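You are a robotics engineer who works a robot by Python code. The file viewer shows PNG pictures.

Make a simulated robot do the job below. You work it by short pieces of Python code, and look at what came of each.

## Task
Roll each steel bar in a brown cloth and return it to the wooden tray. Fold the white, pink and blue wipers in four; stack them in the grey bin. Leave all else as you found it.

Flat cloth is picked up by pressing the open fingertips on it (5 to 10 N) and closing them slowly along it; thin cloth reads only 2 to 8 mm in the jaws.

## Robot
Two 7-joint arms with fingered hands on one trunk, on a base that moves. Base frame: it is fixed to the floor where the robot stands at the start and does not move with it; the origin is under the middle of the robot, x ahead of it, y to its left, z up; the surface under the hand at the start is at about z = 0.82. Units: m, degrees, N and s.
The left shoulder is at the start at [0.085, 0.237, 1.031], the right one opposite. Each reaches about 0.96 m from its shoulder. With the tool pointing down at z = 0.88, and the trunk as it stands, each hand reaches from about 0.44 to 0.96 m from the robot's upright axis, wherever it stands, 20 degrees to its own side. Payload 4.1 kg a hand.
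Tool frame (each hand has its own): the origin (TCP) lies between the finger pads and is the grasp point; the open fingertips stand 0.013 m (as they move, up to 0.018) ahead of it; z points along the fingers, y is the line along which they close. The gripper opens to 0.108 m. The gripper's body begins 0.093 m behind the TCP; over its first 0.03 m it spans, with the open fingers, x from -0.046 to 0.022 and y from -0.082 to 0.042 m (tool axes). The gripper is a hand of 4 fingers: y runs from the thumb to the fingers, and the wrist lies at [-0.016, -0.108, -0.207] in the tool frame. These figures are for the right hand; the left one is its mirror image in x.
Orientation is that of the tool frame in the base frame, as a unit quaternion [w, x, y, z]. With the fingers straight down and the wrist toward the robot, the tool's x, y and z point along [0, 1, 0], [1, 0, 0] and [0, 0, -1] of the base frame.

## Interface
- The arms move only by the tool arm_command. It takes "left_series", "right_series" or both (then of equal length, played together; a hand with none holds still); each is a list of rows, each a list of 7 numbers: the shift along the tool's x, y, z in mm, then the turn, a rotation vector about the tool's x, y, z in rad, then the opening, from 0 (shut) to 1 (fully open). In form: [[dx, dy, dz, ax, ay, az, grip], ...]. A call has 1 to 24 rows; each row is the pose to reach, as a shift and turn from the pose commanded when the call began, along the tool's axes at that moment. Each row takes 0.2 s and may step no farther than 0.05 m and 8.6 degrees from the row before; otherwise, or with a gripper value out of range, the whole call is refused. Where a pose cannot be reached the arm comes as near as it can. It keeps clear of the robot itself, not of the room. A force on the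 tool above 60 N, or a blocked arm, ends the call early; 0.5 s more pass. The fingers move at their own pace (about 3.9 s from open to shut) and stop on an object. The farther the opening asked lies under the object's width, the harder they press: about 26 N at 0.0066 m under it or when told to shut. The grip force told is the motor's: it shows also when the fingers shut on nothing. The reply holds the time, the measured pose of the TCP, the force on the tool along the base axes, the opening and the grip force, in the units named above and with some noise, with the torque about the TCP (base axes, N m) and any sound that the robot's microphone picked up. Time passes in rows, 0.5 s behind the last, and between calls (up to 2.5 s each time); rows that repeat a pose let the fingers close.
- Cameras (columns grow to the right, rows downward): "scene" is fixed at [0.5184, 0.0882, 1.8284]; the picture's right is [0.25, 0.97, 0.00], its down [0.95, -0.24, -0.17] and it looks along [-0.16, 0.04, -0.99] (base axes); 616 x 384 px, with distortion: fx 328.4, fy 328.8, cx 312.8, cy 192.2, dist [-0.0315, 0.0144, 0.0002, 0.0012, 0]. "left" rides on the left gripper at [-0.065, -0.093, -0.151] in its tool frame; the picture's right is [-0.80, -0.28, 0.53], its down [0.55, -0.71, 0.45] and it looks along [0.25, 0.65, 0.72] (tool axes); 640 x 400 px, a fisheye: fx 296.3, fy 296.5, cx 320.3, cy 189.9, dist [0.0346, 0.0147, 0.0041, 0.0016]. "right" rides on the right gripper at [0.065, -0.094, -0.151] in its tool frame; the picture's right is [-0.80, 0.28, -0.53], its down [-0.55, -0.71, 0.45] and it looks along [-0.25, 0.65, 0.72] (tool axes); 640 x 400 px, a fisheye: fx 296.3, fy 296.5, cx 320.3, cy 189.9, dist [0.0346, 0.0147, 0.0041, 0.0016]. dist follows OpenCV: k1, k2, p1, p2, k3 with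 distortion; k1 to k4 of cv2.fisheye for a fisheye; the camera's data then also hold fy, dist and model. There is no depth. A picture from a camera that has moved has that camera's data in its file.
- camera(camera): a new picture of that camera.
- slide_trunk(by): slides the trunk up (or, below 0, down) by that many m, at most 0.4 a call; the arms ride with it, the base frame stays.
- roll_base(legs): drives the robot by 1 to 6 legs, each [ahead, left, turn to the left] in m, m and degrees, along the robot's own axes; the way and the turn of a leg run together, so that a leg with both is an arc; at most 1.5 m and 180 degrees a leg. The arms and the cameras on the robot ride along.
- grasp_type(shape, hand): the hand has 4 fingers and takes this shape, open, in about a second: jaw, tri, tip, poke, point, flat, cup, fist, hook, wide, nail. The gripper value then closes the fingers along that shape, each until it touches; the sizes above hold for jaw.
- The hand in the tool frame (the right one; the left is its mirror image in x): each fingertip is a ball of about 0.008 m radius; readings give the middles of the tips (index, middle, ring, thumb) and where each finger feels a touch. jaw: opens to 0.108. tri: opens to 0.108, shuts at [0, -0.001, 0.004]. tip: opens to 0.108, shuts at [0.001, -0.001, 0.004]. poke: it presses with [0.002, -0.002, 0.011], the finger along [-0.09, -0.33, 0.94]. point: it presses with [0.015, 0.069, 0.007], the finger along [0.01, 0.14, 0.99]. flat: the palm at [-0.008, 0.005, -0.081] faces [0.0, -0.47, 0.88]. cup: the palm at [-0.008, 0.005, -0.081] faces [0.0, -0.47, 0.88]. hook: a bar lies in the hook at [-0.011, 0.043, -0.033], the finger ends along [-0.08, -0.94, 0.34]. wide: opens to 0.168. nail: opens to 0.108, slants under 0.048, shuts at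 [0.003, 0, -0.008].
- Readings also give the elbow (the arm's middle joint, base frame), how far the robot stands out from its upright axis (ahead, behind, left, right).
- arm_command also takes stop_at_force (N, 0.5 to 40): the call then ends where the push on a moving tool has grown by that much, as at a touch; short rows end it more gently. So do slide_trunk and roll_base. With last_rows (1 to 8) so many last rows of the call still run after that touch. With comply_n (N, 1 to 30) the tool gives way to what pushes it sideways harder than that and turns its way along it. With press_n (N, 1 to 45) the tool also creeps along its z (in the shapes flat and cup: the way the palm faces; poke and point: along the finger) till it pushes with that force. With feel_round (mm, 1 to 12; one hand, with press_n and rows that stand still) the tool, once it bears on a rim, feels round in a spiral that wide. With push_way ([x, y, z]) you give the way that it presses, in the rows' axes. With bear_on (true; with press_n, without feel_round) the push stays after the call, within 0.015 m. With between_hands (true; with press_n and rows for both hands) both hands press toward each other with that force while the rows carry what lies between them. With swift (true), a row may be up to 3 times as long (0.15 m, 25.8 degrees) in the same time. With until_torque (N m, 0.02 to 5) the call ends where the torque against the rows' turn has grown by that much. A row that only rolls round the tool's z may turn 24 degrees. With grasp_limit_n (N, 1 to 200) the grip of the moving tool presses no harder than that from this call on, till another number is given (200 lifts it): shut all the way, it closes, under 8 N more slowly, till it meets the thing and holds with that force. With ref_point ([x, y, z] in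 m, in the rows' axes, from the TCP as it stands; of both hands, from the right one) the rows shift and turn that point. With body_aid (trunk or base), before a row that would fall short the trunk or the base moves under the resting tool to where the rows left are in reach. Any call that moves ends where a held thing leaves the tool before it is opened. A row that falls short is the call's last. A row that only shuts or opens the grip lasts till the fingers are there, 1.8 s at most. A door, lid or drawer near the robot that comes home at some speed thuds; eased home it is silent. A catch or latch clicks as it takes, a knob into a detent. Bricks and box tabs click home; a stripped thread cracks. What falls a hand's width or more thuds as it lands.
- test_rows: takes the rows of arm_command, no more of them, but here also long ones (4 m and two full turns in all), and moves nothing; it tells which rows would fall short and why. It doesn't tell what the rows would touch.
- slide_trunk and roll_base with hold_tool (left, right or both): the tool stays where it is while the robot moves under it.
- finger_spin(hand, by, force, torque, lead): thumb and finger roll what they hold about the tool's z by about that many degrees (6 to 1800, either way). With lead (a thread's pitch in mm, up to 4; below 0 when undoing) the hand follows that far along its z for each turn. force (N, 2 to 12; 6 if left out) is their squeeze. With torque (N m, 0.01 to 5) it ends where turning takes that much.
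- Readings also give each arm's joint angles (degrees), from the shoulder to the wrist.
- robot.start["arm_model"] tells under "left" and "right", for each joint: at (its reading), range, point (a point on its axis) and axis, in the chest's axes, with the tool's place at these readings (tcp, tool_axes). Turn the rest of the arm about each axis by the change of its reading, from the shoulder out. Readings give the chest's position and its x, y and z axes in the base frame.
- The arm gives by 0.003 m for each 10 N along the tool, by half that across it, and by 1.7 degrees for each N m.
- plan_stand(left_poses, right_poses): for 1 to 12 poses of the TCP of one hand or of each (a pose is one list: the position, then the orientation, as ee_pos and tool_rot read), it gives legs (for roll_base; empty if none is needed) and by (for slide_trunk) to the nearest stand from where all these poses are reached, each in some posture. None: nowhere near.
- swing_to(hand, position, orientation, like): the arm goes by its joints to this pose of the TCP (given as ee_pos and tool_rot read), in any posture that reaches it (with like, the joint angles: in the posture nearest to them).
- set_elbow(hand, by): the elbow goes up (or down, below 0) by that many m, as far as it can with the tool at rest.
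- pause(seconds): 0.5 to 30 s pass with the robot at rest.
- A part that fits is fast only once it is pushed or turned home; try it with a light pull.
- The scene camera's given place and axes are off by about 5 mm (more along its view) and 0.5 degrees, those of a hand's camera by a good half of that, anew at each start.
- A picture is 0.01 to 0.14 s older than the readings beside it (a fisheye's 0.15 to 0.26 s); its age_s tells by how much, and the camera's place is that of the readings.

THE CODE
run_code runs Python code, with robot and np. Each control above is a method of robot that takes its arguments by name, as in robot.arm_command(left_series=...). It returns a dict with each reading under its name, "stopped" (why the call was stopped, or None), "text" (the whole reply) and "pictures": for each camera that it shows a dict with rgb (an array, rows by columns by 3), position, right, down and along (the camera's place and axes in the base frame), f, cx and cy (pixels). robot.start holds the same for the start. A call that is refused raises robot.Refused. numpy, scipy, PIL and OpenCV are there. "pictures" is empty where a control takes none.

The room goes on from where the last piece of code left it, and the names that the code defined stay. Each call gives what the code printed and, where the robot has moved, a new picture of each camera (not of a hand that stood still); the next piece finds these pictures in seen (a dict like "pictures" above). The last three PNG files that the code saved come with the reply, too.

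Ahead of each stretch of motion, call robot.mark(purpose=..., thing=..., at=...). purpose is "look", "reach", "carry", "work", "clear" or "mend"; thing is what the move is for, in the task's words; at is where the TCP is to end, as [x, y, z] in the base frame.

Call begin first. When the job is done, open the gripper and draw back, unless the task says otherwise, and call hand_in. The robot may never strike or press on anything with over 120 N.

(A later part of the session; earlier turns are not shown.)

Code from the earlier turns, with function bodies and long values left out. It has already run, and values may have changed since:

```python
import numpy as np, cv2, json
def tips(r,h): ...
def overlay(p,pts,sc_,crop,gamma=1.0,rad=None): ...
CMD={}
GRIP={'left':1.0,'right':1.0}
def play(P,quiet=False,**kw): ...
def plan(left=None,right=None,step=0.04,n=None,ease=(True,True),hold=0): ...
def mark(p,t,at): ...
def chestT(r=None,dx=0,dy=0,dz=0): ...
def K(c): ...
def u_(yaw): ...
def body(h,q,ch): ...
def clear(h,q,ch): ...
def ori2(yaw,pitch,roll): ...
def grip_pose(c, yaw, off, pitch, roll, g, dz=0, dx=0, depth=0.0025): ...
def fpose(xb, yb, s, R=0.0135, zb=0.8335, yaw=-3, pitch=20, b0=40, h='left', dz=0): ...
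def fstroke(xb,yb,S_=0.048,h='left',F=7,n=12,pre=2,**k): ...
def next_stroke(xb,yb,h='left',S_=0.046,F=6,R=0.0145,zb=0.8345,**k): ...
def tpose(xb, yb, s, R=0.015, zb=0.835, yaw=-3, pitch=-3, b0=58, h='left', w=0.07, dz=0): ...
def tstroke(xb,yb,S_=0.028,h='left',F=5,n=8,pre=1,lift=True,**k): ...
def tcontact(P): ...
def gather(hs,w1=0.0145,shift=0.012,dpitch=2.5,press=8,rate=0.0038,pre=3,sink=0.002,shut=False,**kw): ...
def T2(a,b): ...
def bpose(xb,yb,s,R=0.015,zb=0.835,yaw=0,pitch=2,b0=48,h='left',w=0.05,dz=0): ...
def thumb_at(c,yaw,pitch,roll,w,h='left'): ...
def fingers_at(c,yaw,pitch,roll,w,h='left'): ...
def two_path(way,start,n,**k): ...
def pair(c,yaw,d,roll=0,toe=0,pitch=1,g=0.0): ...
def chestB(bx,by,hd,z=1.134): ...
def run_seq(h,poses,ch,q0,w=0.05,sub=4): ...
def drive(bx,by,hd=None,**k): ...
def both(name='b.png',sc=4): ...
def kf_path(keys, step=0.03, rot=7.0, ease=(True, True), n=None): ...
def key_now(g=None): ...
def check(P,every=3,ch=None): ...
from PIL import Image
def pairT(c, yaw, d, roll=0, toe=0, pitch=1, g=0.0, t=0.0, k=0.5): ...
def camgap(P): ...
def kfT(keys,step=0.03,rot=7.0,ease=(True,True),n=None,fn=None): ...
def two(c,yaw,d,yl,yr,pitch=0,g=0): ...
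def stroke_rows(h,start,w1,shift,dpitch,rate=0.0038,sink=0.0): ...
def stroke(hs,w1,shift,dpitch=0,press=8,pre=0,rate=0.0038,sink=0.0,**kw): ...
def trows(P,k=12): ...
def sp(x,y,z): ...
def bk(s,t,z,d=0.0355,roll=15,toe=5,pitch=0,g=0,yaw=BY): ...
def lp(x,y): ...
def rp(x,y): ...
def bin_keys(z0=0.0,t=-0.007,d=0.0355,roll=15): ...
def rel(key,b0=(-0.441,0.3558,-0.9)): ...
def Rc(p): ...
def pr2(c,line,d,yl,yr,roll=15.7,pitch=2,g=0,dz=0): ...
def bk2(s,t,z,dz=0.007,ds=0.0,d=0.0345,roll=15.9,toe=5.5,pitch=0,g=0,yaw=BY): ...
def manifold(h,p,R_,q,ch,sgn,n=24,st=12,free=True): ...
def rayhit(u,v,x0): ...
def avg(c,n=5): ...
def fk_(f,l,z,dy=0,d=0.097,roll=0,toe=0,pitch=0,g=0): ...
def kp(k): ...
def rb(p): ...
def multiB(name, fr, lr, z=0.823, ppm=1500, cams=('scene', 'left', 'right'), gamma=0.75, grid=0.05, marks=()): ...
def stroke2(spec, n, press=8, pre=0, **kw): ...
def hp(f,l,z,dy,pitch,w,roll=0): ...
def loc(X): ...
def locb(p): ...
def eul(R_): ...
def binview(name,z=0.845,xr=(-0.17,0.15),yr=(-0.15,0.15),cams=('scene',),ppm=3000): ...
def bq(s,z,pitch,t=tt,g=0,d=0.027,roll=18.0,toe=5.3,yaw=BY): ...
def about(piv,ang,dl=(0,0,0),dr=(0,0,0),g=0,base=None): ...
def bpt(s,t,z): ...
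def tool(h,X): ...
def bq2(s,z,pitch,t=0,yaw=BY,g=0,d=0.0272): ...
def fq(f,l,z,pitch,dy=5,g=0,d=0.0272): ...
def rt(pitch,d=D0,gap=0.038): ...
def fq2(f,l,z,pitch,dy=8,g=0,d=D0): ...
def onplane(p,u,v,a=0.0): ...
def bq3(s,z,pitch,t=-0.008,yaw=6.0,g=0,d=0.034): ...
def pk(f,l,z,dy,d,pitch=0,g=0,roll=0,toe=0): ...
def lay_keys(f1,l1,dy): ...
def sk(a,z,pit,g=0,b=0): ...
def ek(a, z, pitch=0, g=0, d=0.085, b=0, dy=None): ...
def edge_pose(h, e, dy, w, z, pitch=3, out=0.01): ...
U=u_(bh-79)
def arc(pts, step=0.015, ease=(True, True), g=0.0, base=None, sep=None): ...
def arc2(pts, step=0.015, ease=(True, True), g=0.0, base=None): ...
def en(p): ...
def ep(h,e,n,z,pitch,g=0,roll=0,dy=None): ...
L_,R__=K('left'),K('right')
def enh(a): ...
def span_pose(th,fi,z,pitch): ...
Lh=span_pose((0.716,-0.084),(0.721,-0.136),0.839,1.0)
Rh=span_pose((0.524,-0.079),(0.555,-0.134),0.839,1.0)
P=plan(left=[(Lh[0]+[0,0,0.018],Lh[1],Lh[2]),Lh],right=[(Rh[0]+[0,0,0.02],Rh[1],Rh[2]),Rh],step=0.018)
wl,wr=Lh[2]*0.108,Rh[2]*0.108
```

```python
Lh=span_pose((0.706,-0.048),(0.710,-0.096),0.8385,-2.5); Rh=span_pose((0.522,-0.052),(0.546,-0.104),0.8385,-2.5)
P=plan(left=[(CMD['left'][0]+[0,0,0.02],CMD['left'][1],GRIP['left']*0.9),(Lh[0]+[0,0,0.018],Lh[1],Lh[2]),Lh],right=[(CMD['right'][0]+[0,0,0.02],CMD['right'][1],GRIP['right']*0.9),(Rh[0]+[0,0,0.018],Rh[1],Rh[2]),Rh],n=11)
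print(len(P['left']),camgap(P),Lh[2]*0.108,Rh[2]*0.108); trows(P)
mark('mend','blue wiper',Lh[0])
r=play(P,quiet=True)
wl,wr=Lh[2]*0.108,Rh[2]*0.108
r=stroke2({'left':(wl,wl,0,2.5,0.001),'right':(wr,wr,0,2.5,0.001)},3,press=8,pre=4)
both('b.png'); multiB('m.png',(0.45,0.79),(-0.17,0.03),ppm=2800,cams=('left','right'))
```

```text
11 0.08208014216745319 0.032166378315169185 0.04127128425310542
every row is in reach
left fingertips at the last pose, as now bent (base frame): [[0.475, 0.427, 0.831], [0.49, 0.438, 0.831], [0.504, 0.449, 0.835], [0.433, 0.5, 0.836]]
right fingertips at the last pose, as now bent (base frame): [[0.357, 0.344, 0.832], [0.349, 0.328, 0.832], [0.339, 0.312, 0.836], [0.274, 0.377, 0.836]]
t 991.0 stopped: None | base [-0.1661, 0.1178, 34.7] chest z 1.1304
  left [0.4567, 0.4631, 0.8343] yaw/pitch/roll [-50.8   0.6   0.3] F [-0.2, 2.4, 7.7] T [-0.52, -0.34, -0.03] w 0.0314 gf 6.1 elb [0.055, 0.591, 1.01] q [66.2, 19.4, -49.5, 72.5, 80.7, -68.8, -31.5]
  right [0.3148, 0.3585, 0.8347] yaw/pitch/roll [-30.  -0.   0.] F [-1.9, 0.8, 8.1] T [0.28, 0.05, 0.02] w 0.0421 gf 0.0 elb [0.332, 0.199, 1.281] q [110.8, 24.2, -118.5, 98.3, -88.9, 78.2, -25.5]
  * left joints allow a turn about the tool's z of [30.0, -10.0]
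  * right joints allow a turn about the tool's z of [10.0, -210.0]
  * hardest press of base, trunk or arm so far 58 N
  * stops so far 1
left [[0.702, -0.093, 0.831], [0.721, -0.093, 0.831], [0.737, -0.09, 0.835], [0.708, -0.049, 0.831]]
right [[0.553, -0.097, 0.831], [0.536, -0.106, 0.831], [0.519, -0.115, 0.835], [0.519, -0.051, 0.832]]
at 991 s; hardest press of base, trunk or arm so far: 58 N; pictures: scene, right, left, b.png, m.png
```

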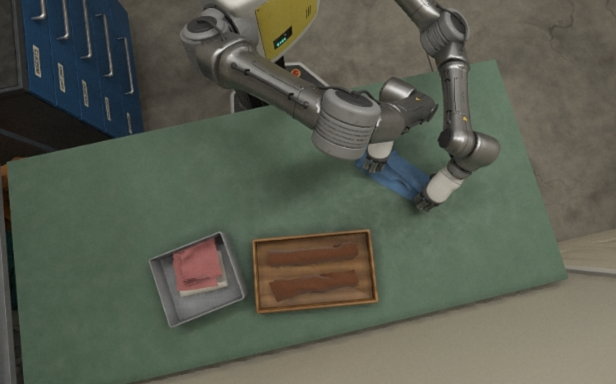

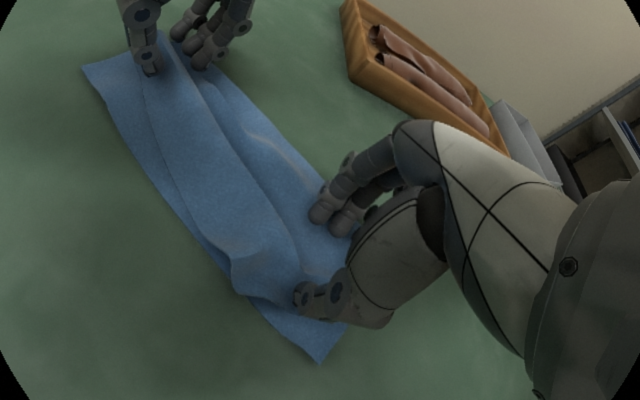

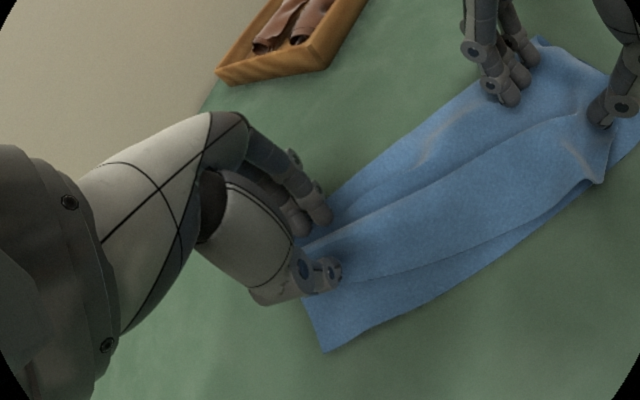

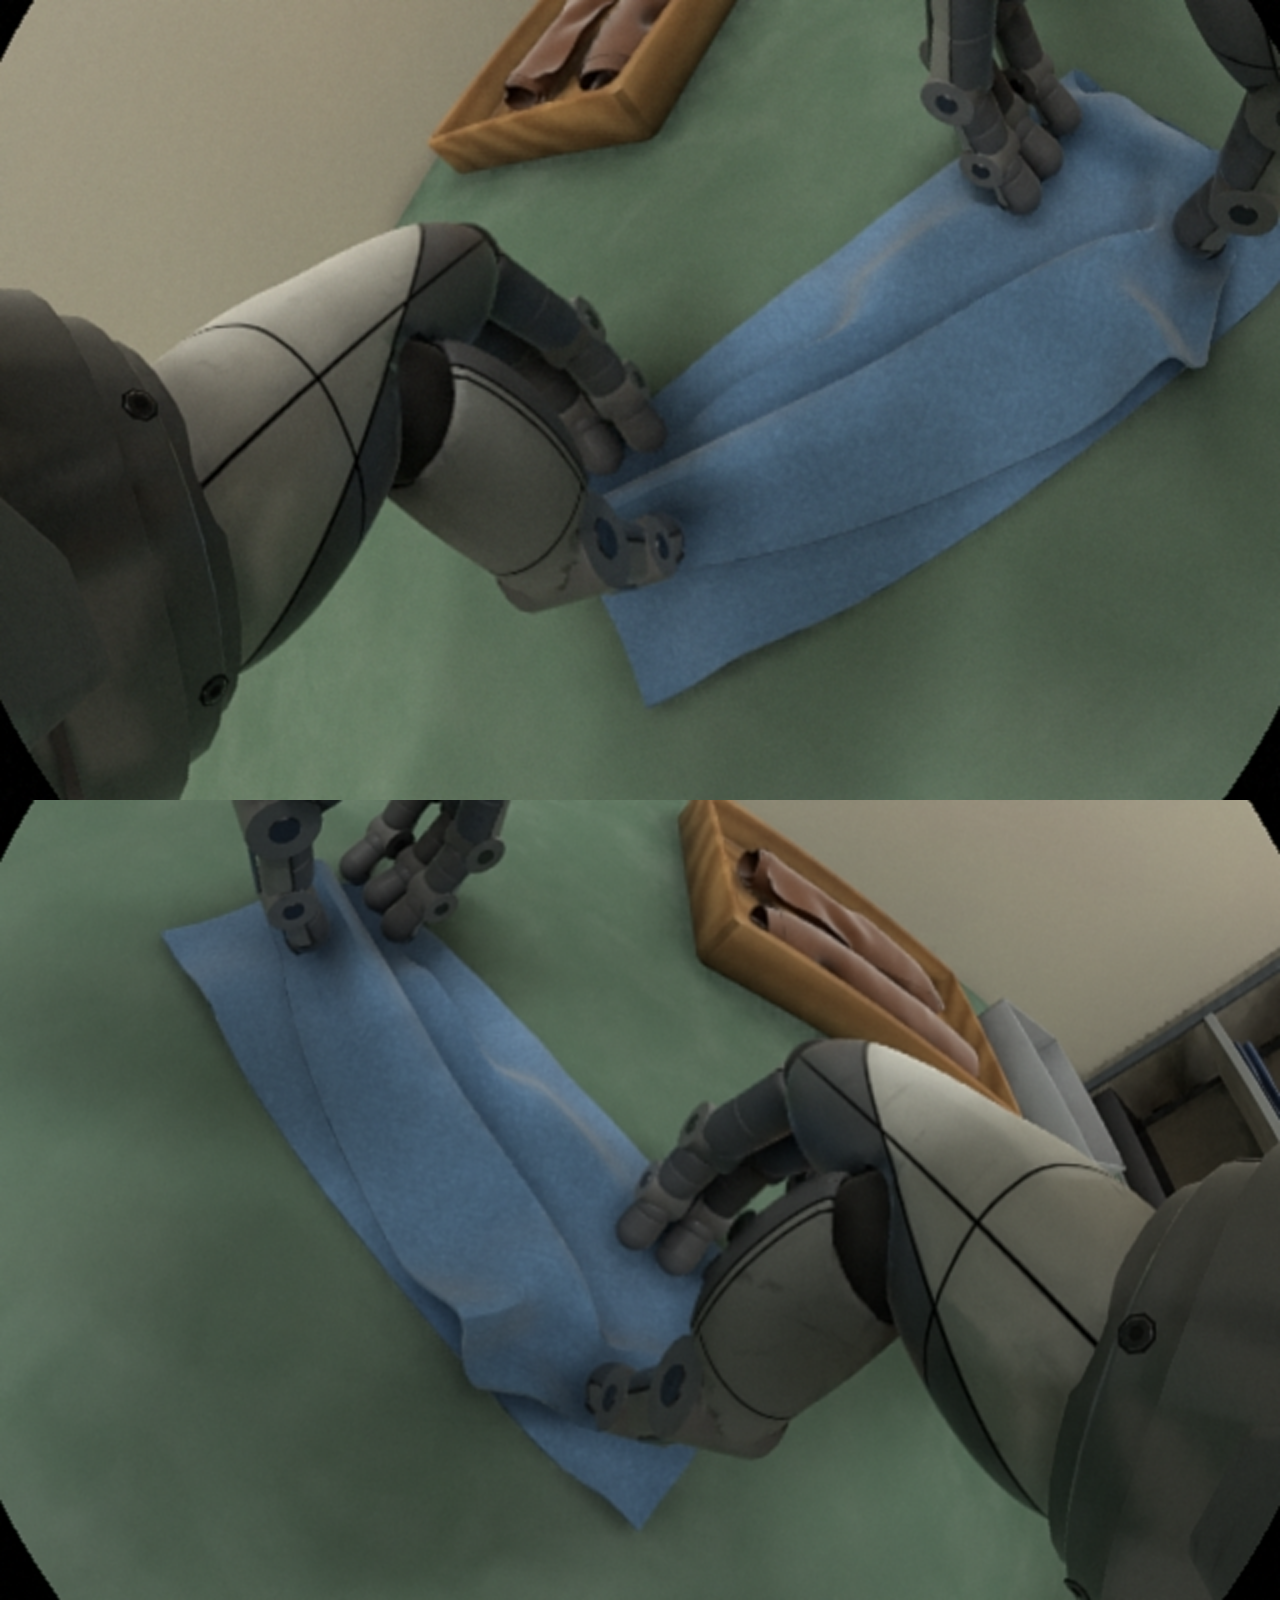

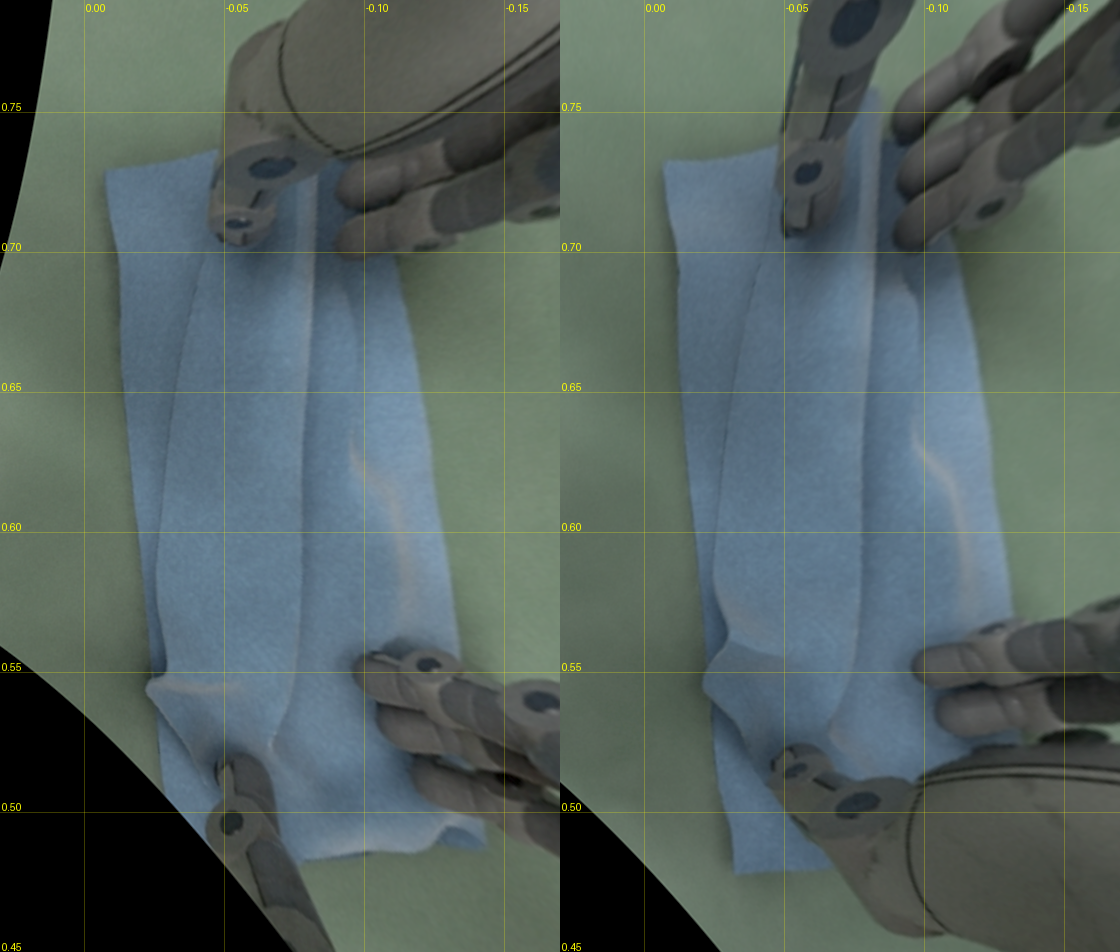

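```python
mark('mend','blue wiper',CMD['left'][0]-U*0.015)
r=stroke2({'left':(wl,wl+0.030,-0.015,0.5,0.0),'right':(wr,wr+0.024,-0.012,0.7,0.0)},7,press=8,pre=0)
both('b.png'); multiB('m.png',(0.45,0.79),(-0.17,0.03),ppm=2800,cams=('left','right'))
```

```text
t 993.2 stopped: None | base [-0.1661, 0.1178, 34.7] chest z 1.1304
  left [0.4471, 0.476, 0.8337] yaw/pitch/roll [-50.7   1.    0. ] F [-0.4, 2.9, 6.7] T [-0.4, -0.04, -0.12] w 0.07 gf 12.7 elb [0.045, 0.601, 1.007] q [65.0, 21.2, -48.7, 74.1, 81.4, -69.3, -32.0]
  right [0.3062, 0.3647, 0.8348] yaw/pitch/roll [-30.3   0.6   0.3] F [2.3, -1.4, 6.8] T [0.31, 0.18, 0.09] w 0.0691 gf 3.2 elb [0.326, 0.208, 1.28] q [111.0, 22.6, -118.0, 97.7, -88.3, 79.1, -24.3]
  * left joints allow a turn about the tool's z of [40.0, -20.0]
  * right joints allow a turn about the tool's z of [20.0, -210.0]
  * hardest press of base, trunk or arm so far 58 N
  * stops so far 1
left [[0.704, -0.093, 0.83], [0.72, -0.096, 0.832], [0.739, -0.091, 0.834], [0.709, -0.009, 0.83]]
right [[0.553, -0.098, 0.832], [0.537, -0.107, 0.831], [0.522, -0.115, 0.835], [0.508, -0.029, 0.831]]
at 994 s; hardest press of base, trunk or arm so far: 58 N; pictures: scene, right, left, b.png, m.png
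```

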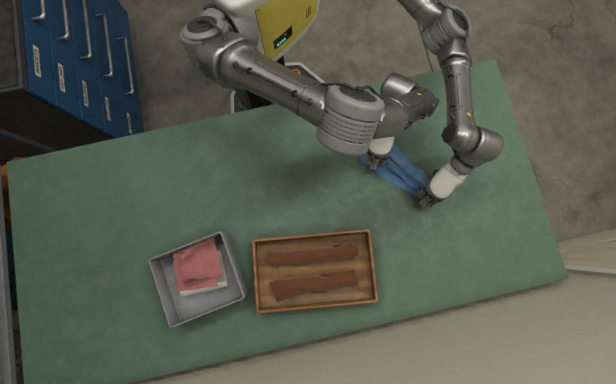

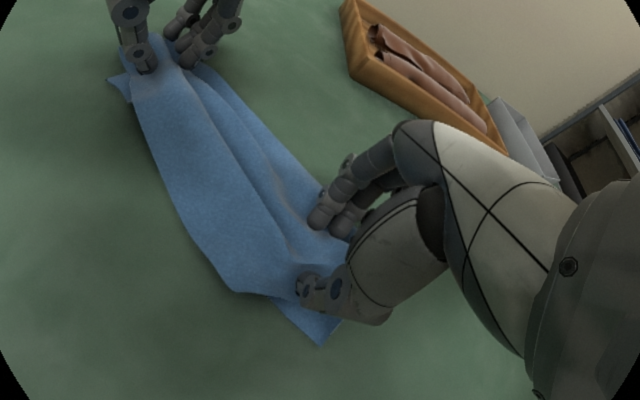

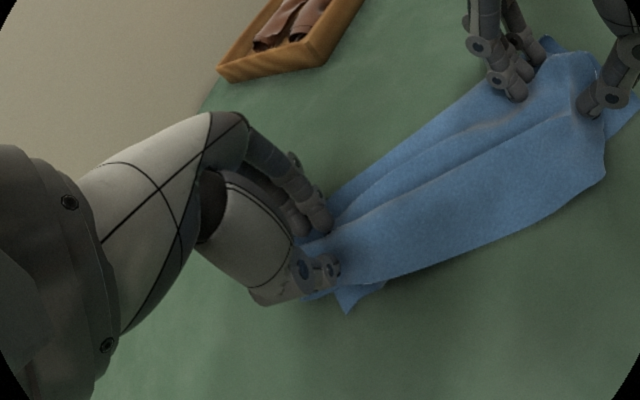

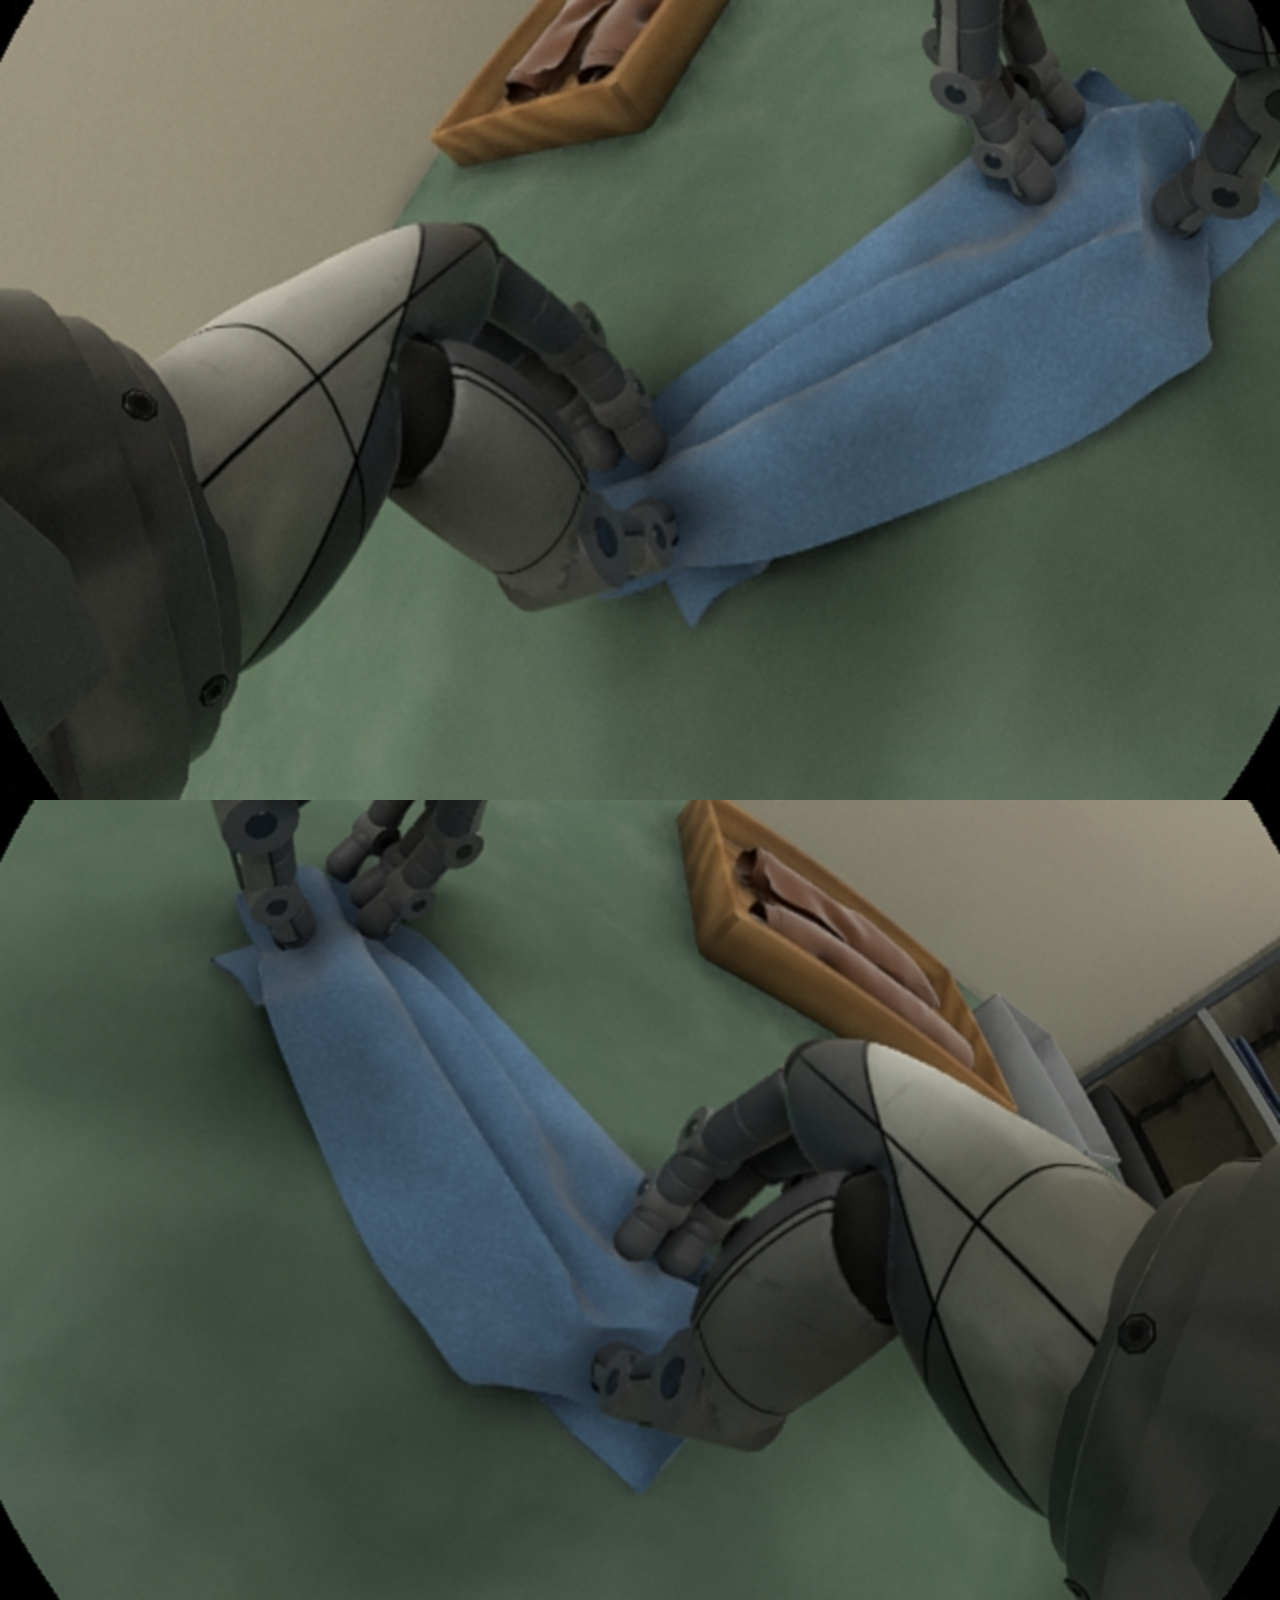

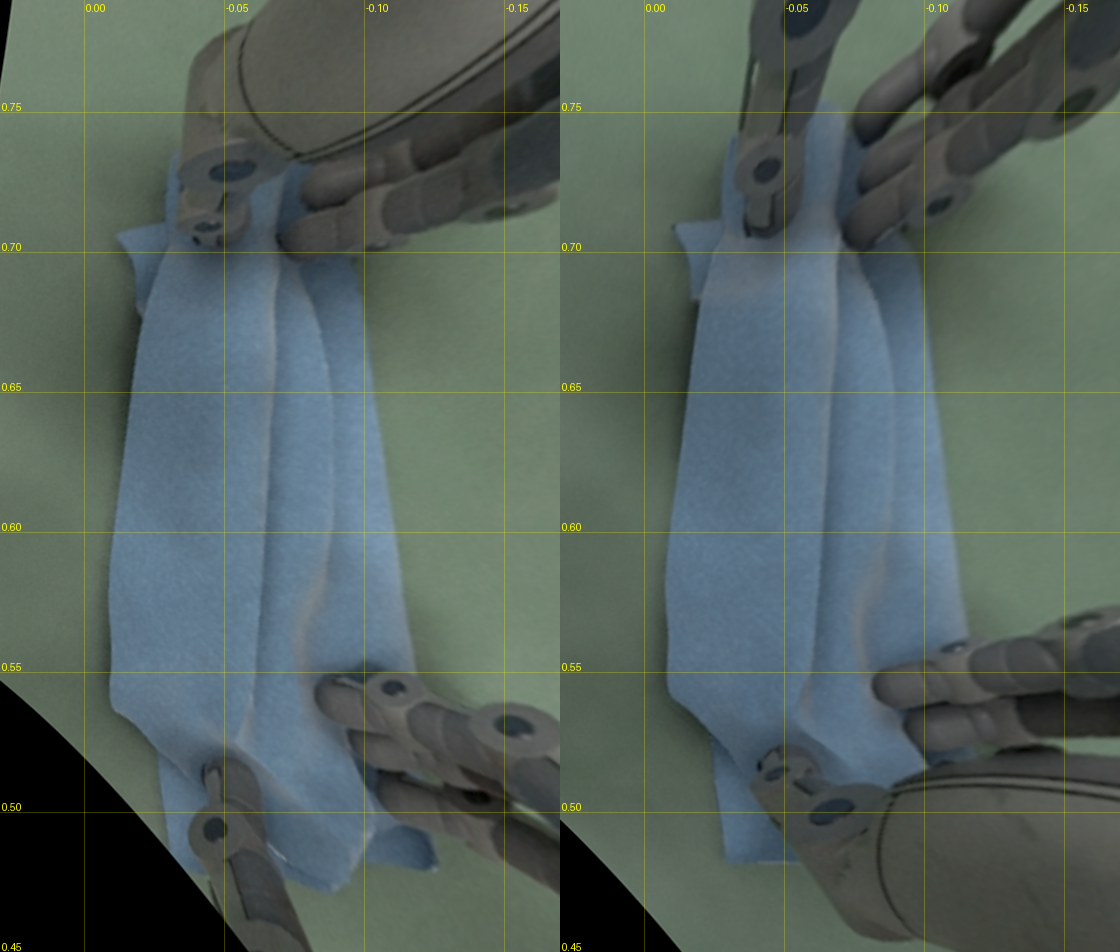

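```python
q=robot.camera(camera='left'); print(q['text'][:1500])
both('b.png'); multiB('m.png',(0.45,0.79),(-0.17,0.03),ppm=2800,cams=('left','right'))
```

```text
taken
at 994 s; hardest press of base, trunk or arm so far: 58 N; pictures: b.png, m.png
```

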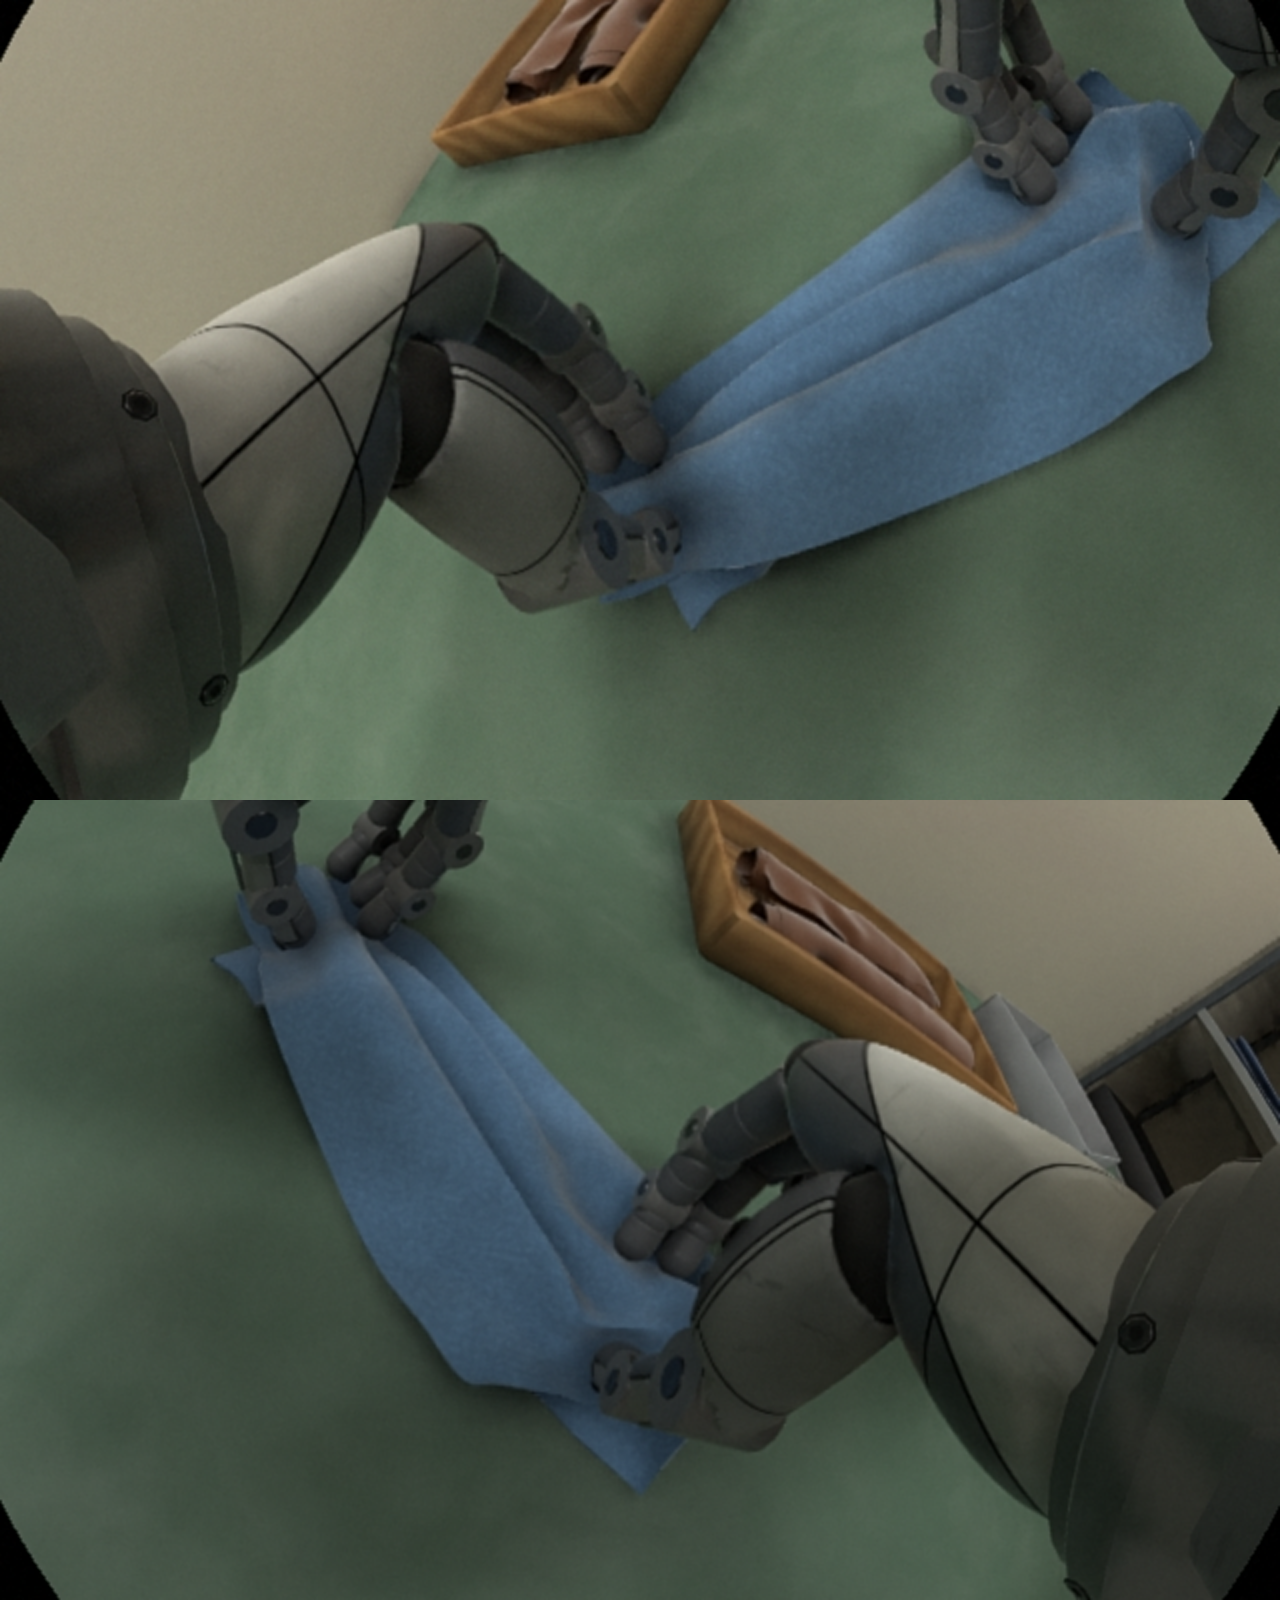

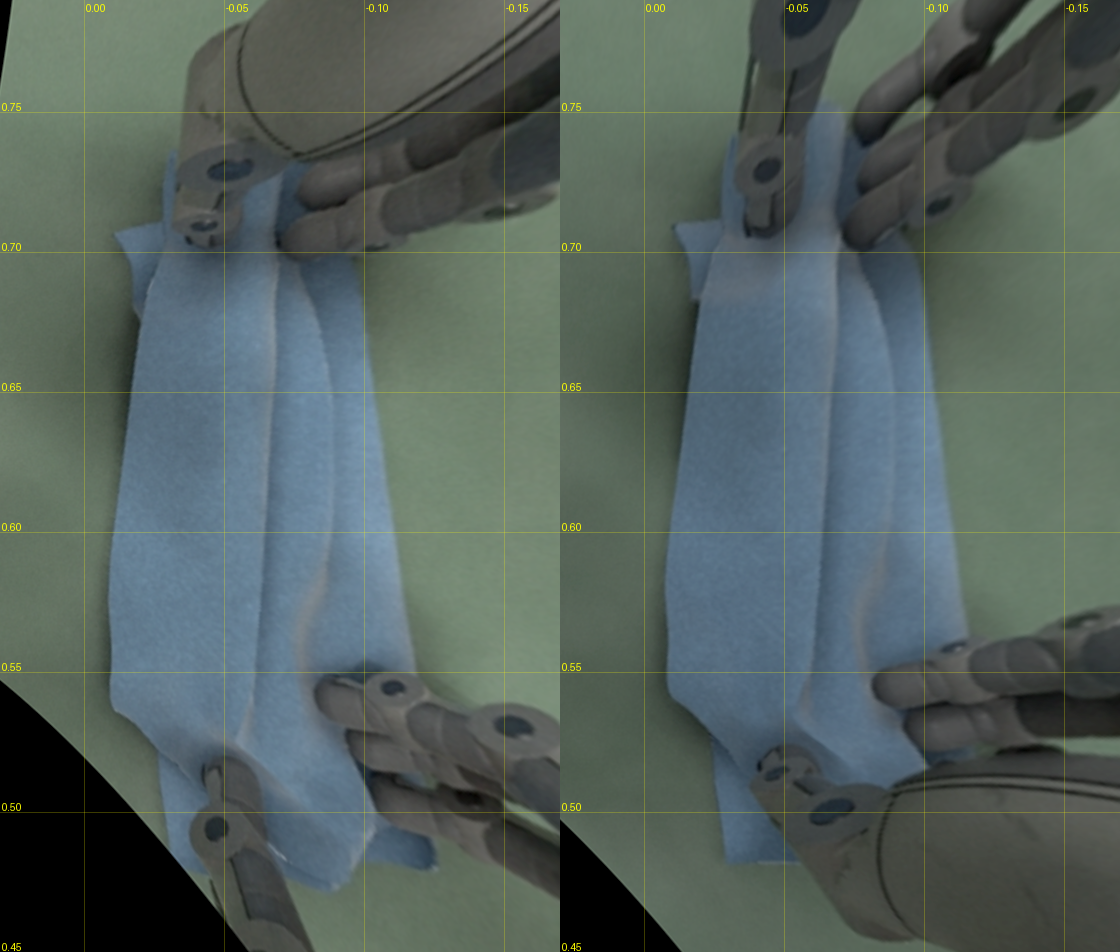

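```python
P={}
for h,w0,w1 in (('left',0.022,0.060),('right',0.032,0.064)):
    p,R_=CMD[h]; u=R_[:,1]*[1,1,0]; u/=np.linalg.norm(u)
    rows=[(p+u*0.002*s,R_,(w0+(w1-w0)*s)/0.108) for s in np.arange(1,9)/8]
    rows+=[(p+u*0.002+[0,0,dz],R_,(w1+dw)/0.108) for dz,dw in [(0.002,0.003),(0.010,0.007),(0.022,0.010),(0.034,0.010),(0.040,0.010)]]
    P[h]=rows
mark('mend','blue wiper',P['left'][-1][0])
r=play(P)
both('b.png'); avg('scene',4); multiB('m.png',(0.45,0.79),(-0.17,0.05),ppm=2600)
```

```text
t 1001.4 stopped: None | base [-0.1661, 0.1178, 34.7] chest z 1.1303
  left [0.4485, 0.4737, 0.8705] yaw/pitch/roll [-50.8   0.8  -0.2] F [-1.2, 3.1, 0.4] T [-0.54, -0.2, -0.11] w 0.0689 gf 0.2 elb [0.05, 0.606, 1.025] q [67.5, 22.1, -47.3, 75.9, 82.5, -72.1, -29.4]
  right [0.3067, 0.3638, 0.8712] yaw/pitch/roll [-30.3   0.9   0.2] F [-2.0, 0.4, -0.9] T [0.17, -0.24, 0.15] w 0.0743 gf 0.0 elb [0.323, 0.195, 1.306] q [114.3, 25.1, -116.4, 99.5, -86.1, 81.3, -26.2]
  * left joints allow a turn about the tool's z of [40.0, -20.0]
  * right joints allow a turn about the tool's z of [20.0, -220.0]
  * hardest press of base, trunk or arm so far 58 N
  * stops so far 1
at 1001 s; hardest press of base, trunk or arm so far: 58 N; pictures: scene, right, left, b.png, m.png
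```

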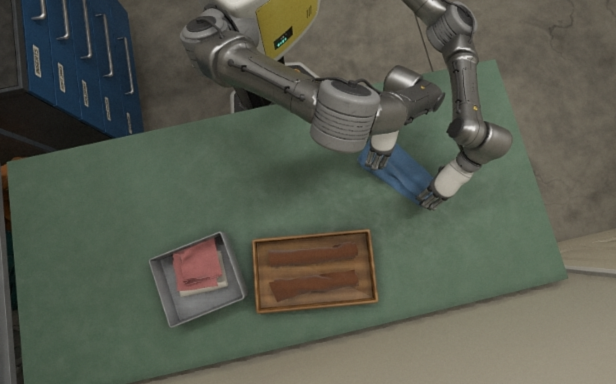

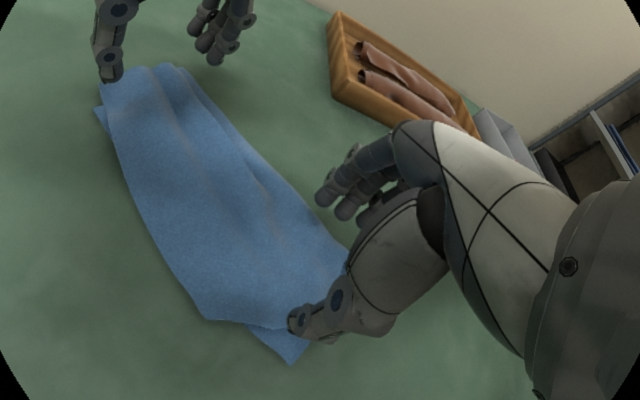

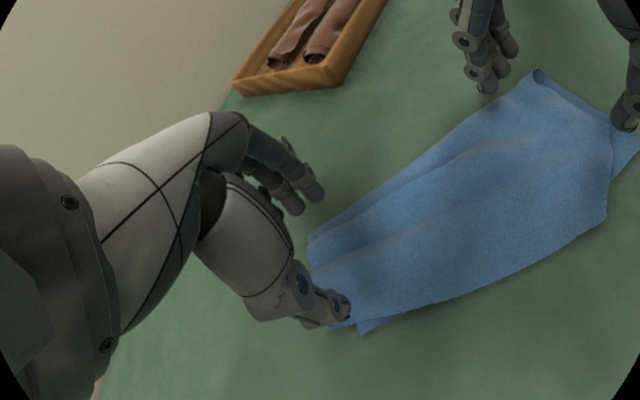

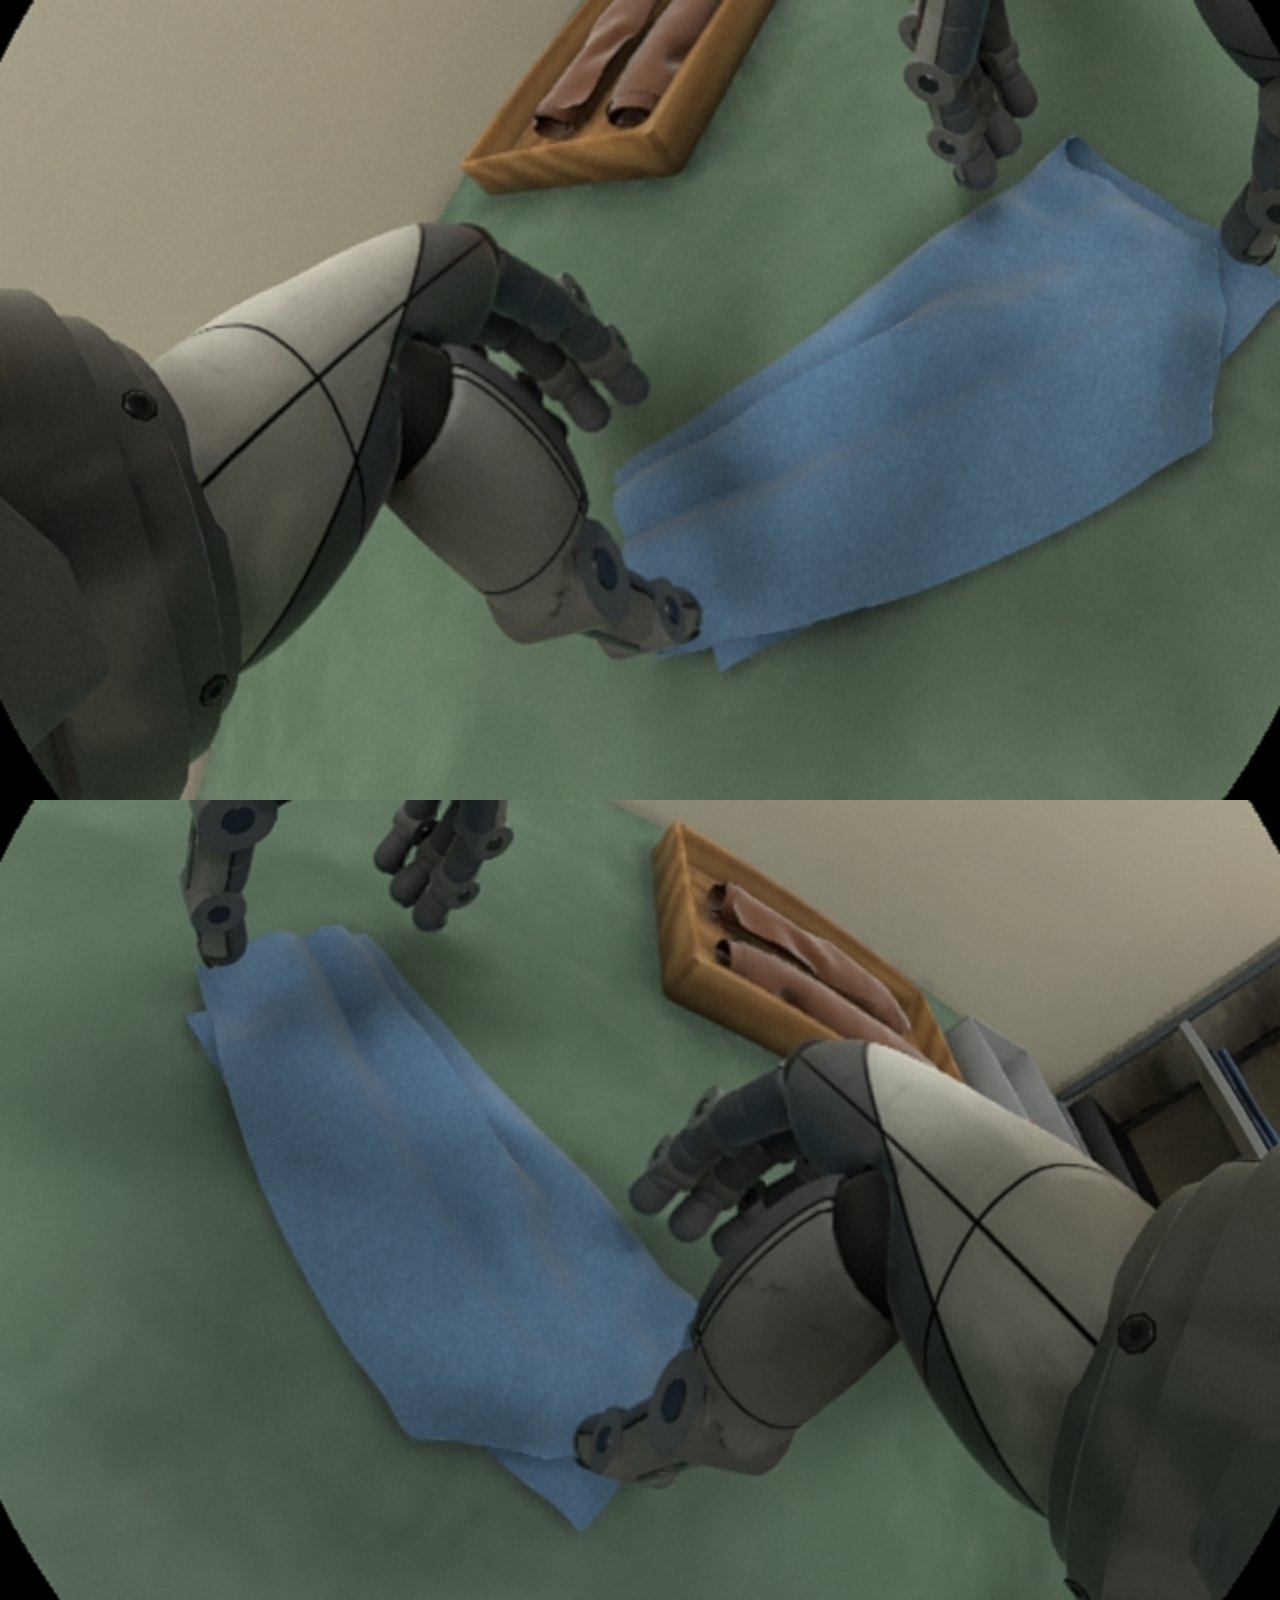

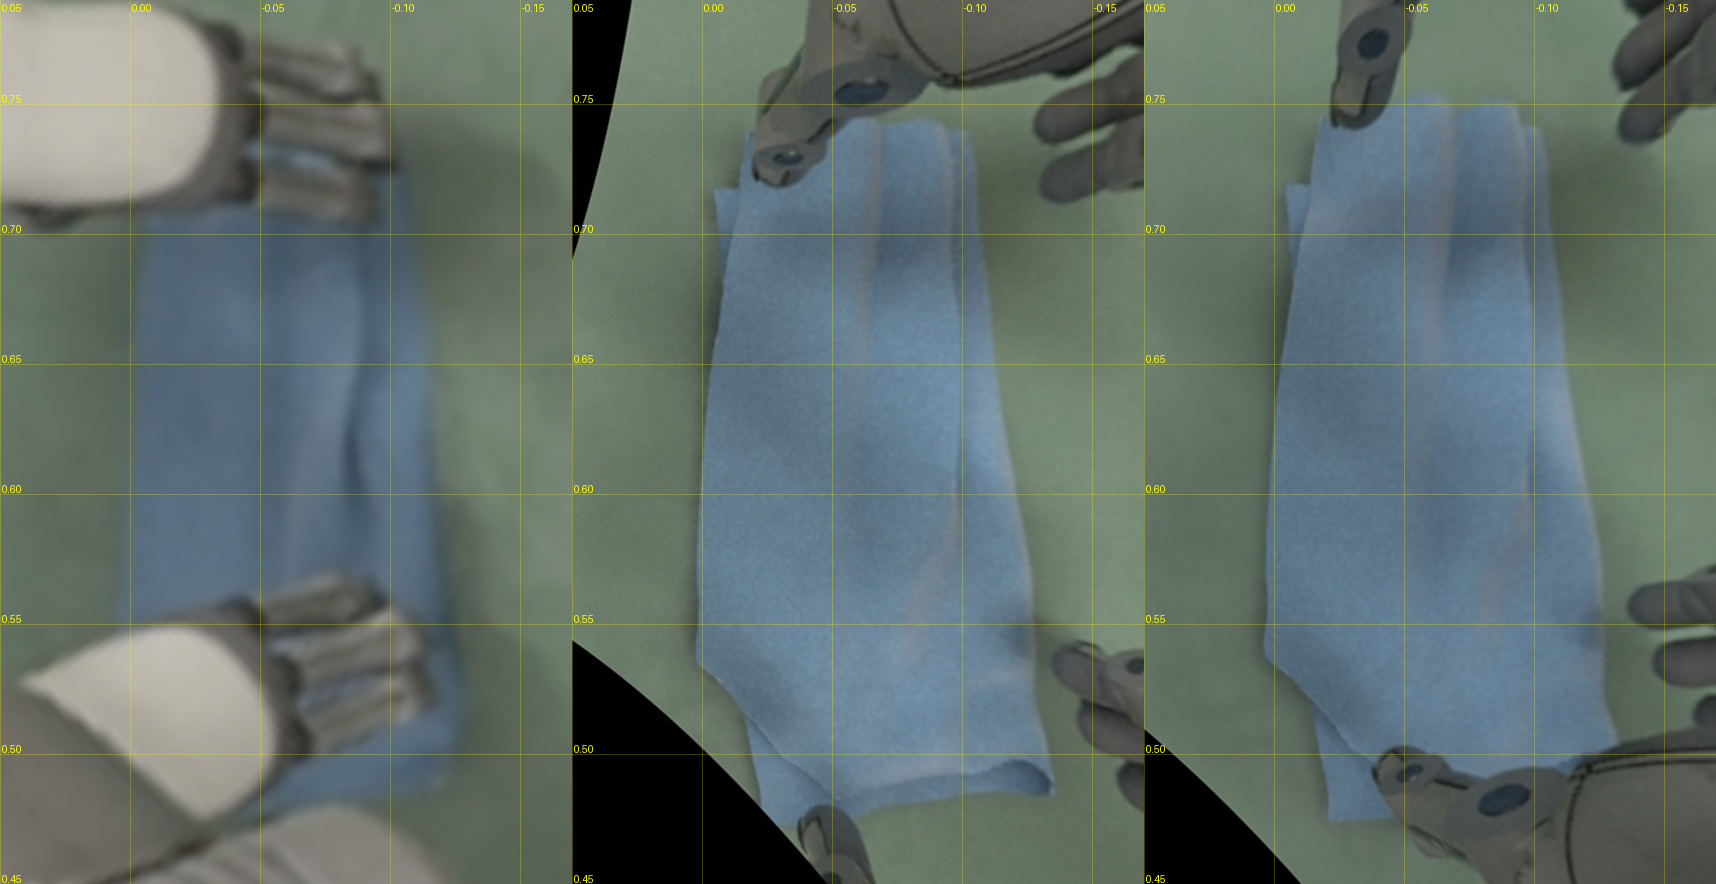

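```python
DD=0.028
def gk(f,l,z,pitch,g=0,dy=5,d=None):
    d=d or DD; return fk_(f,l,z,dy,d,*rt(max(pitch,-10),d),pitch,g)
print(rt(3.5,DD))
def PP(k): return pair(k[:3],*k[3:])
wE=0.048
m1=PP(fk_(0.635,-0.06,0.895,-48,0.078,6,4,2,0.55)); m2=PP(fk_(0.672,-0.062,0.89,-14,0.048,14,6,3,0.48)); m3=PP(gk(0.686,-0.062,0.862,3.5,wE/0.108))
P=plan(left=[m1[0],m2[0],m3[0]],right=[m1[1],m2[1],m3[1]],step=0.04)
print(len(P['left']),camgap(P)); trows(P); check(P)
```

```text
(np.float64(16.400000000000002), np.float64(6.949999999999999))
15 0.03831789689427597
every row is in reach
left fingertips at the last pose, as now bent (base frame): [[0.456, 0.495, 0.861], [0.446, 0.509, 0.856], [0.437, 0.524, 0.854], [0.379, 0.458, 0.854]]
right fingertips at the last pose, as now bent (base frame): [[0.474, 0.475, 0.861], [0.487, 0.462, 0.857], [0.5, 0.45, 0.856], [0.422, 0.401, 0.854]]
left err 0.0000 margin [(45, 5), (47, 3), (42, 3), (38, 3), (35, 5), (36, 5)] clear 0.071 [ 54.  27. -56. 105.  26. -79.  80.]
right err 0.0000 margin [(31, 2), (33, 3), (35, 3), (27, 7), (14, 7), (15, 7)] clear 0.154 [  93.   53. -103.   91. -110.   28. -110.]
at 1001 s; hardest press of base, trunk or arm so far: 58 N; pictures: scene
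```

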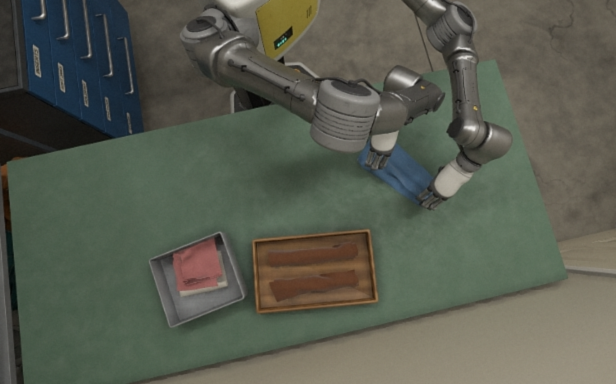

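```python
mark('reach','blue wiper',P['left'][-1][0])
r=play(P)
print([clear(h,r[h+'_joint angles'],chestT()) for h in ('left','right')])
for h in P: print(h,[rb(t).tolist() for t in tips(r,h)])
both('b.png'); avg('scene',6); multiB('m.png',(0.45,0.79),(-0.17,0.05),ppm=2600)
```

```text
t 1005.5 stopped: None | base [-0.1661, 0.1178, 34.7] chest z 1.1307
  left [0.4158, 0.4779, 0.8604] yaw/pitch/roll [ 32.7   3.3 -16.3] F [-0.8, 3.5, 0.7] T [-0.52, -0.19, -0.33] w 0.0486 gf 0.1 elb [-0.015, 0.591, 0.914] q [49.2, 20.7, -48.1, 103.3, 22.0, -83.0, 71.9]
  right [0.4502, 0.4359, 0.8609] yaw/pitch/roll [46.9  3.6 16. ] F [0.6, 1.0, -1.7] T [-0.06, 0.15, -0.05] w 0.0486 gf 0.0 elb [0.382, 0.083, 1.305] q [110.9, 42.9, -129.6, 91.9, -120.5, 12.3, -80.5]
  * left joints allow a turn about the tool's z of [220.0, -30.0]
  * right joints allow a turn about the tool's z of [360.0, -150.0]
  * hardest press of base, trunk or arm so far 58 N
  * stops so far 1
[(0.044, 'table'), (0.149, 'tray')]
left [[0.714, -0.046, 0.86], [0.716, -0.028, 0.855], [0.716, -0.011, 0.853], [0.651, -0.033, 0.855]]
right [[0.717, -0.074, 0.862], [0.721, -0.092, 0.856], [0.726, -0.108, 0.855], [0.657, -0.097, 0.855]]
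at 1006 s; hardest press of base, trunk or arm so far: 58 N; pictures: scene, right, left, b.png, m.png
```

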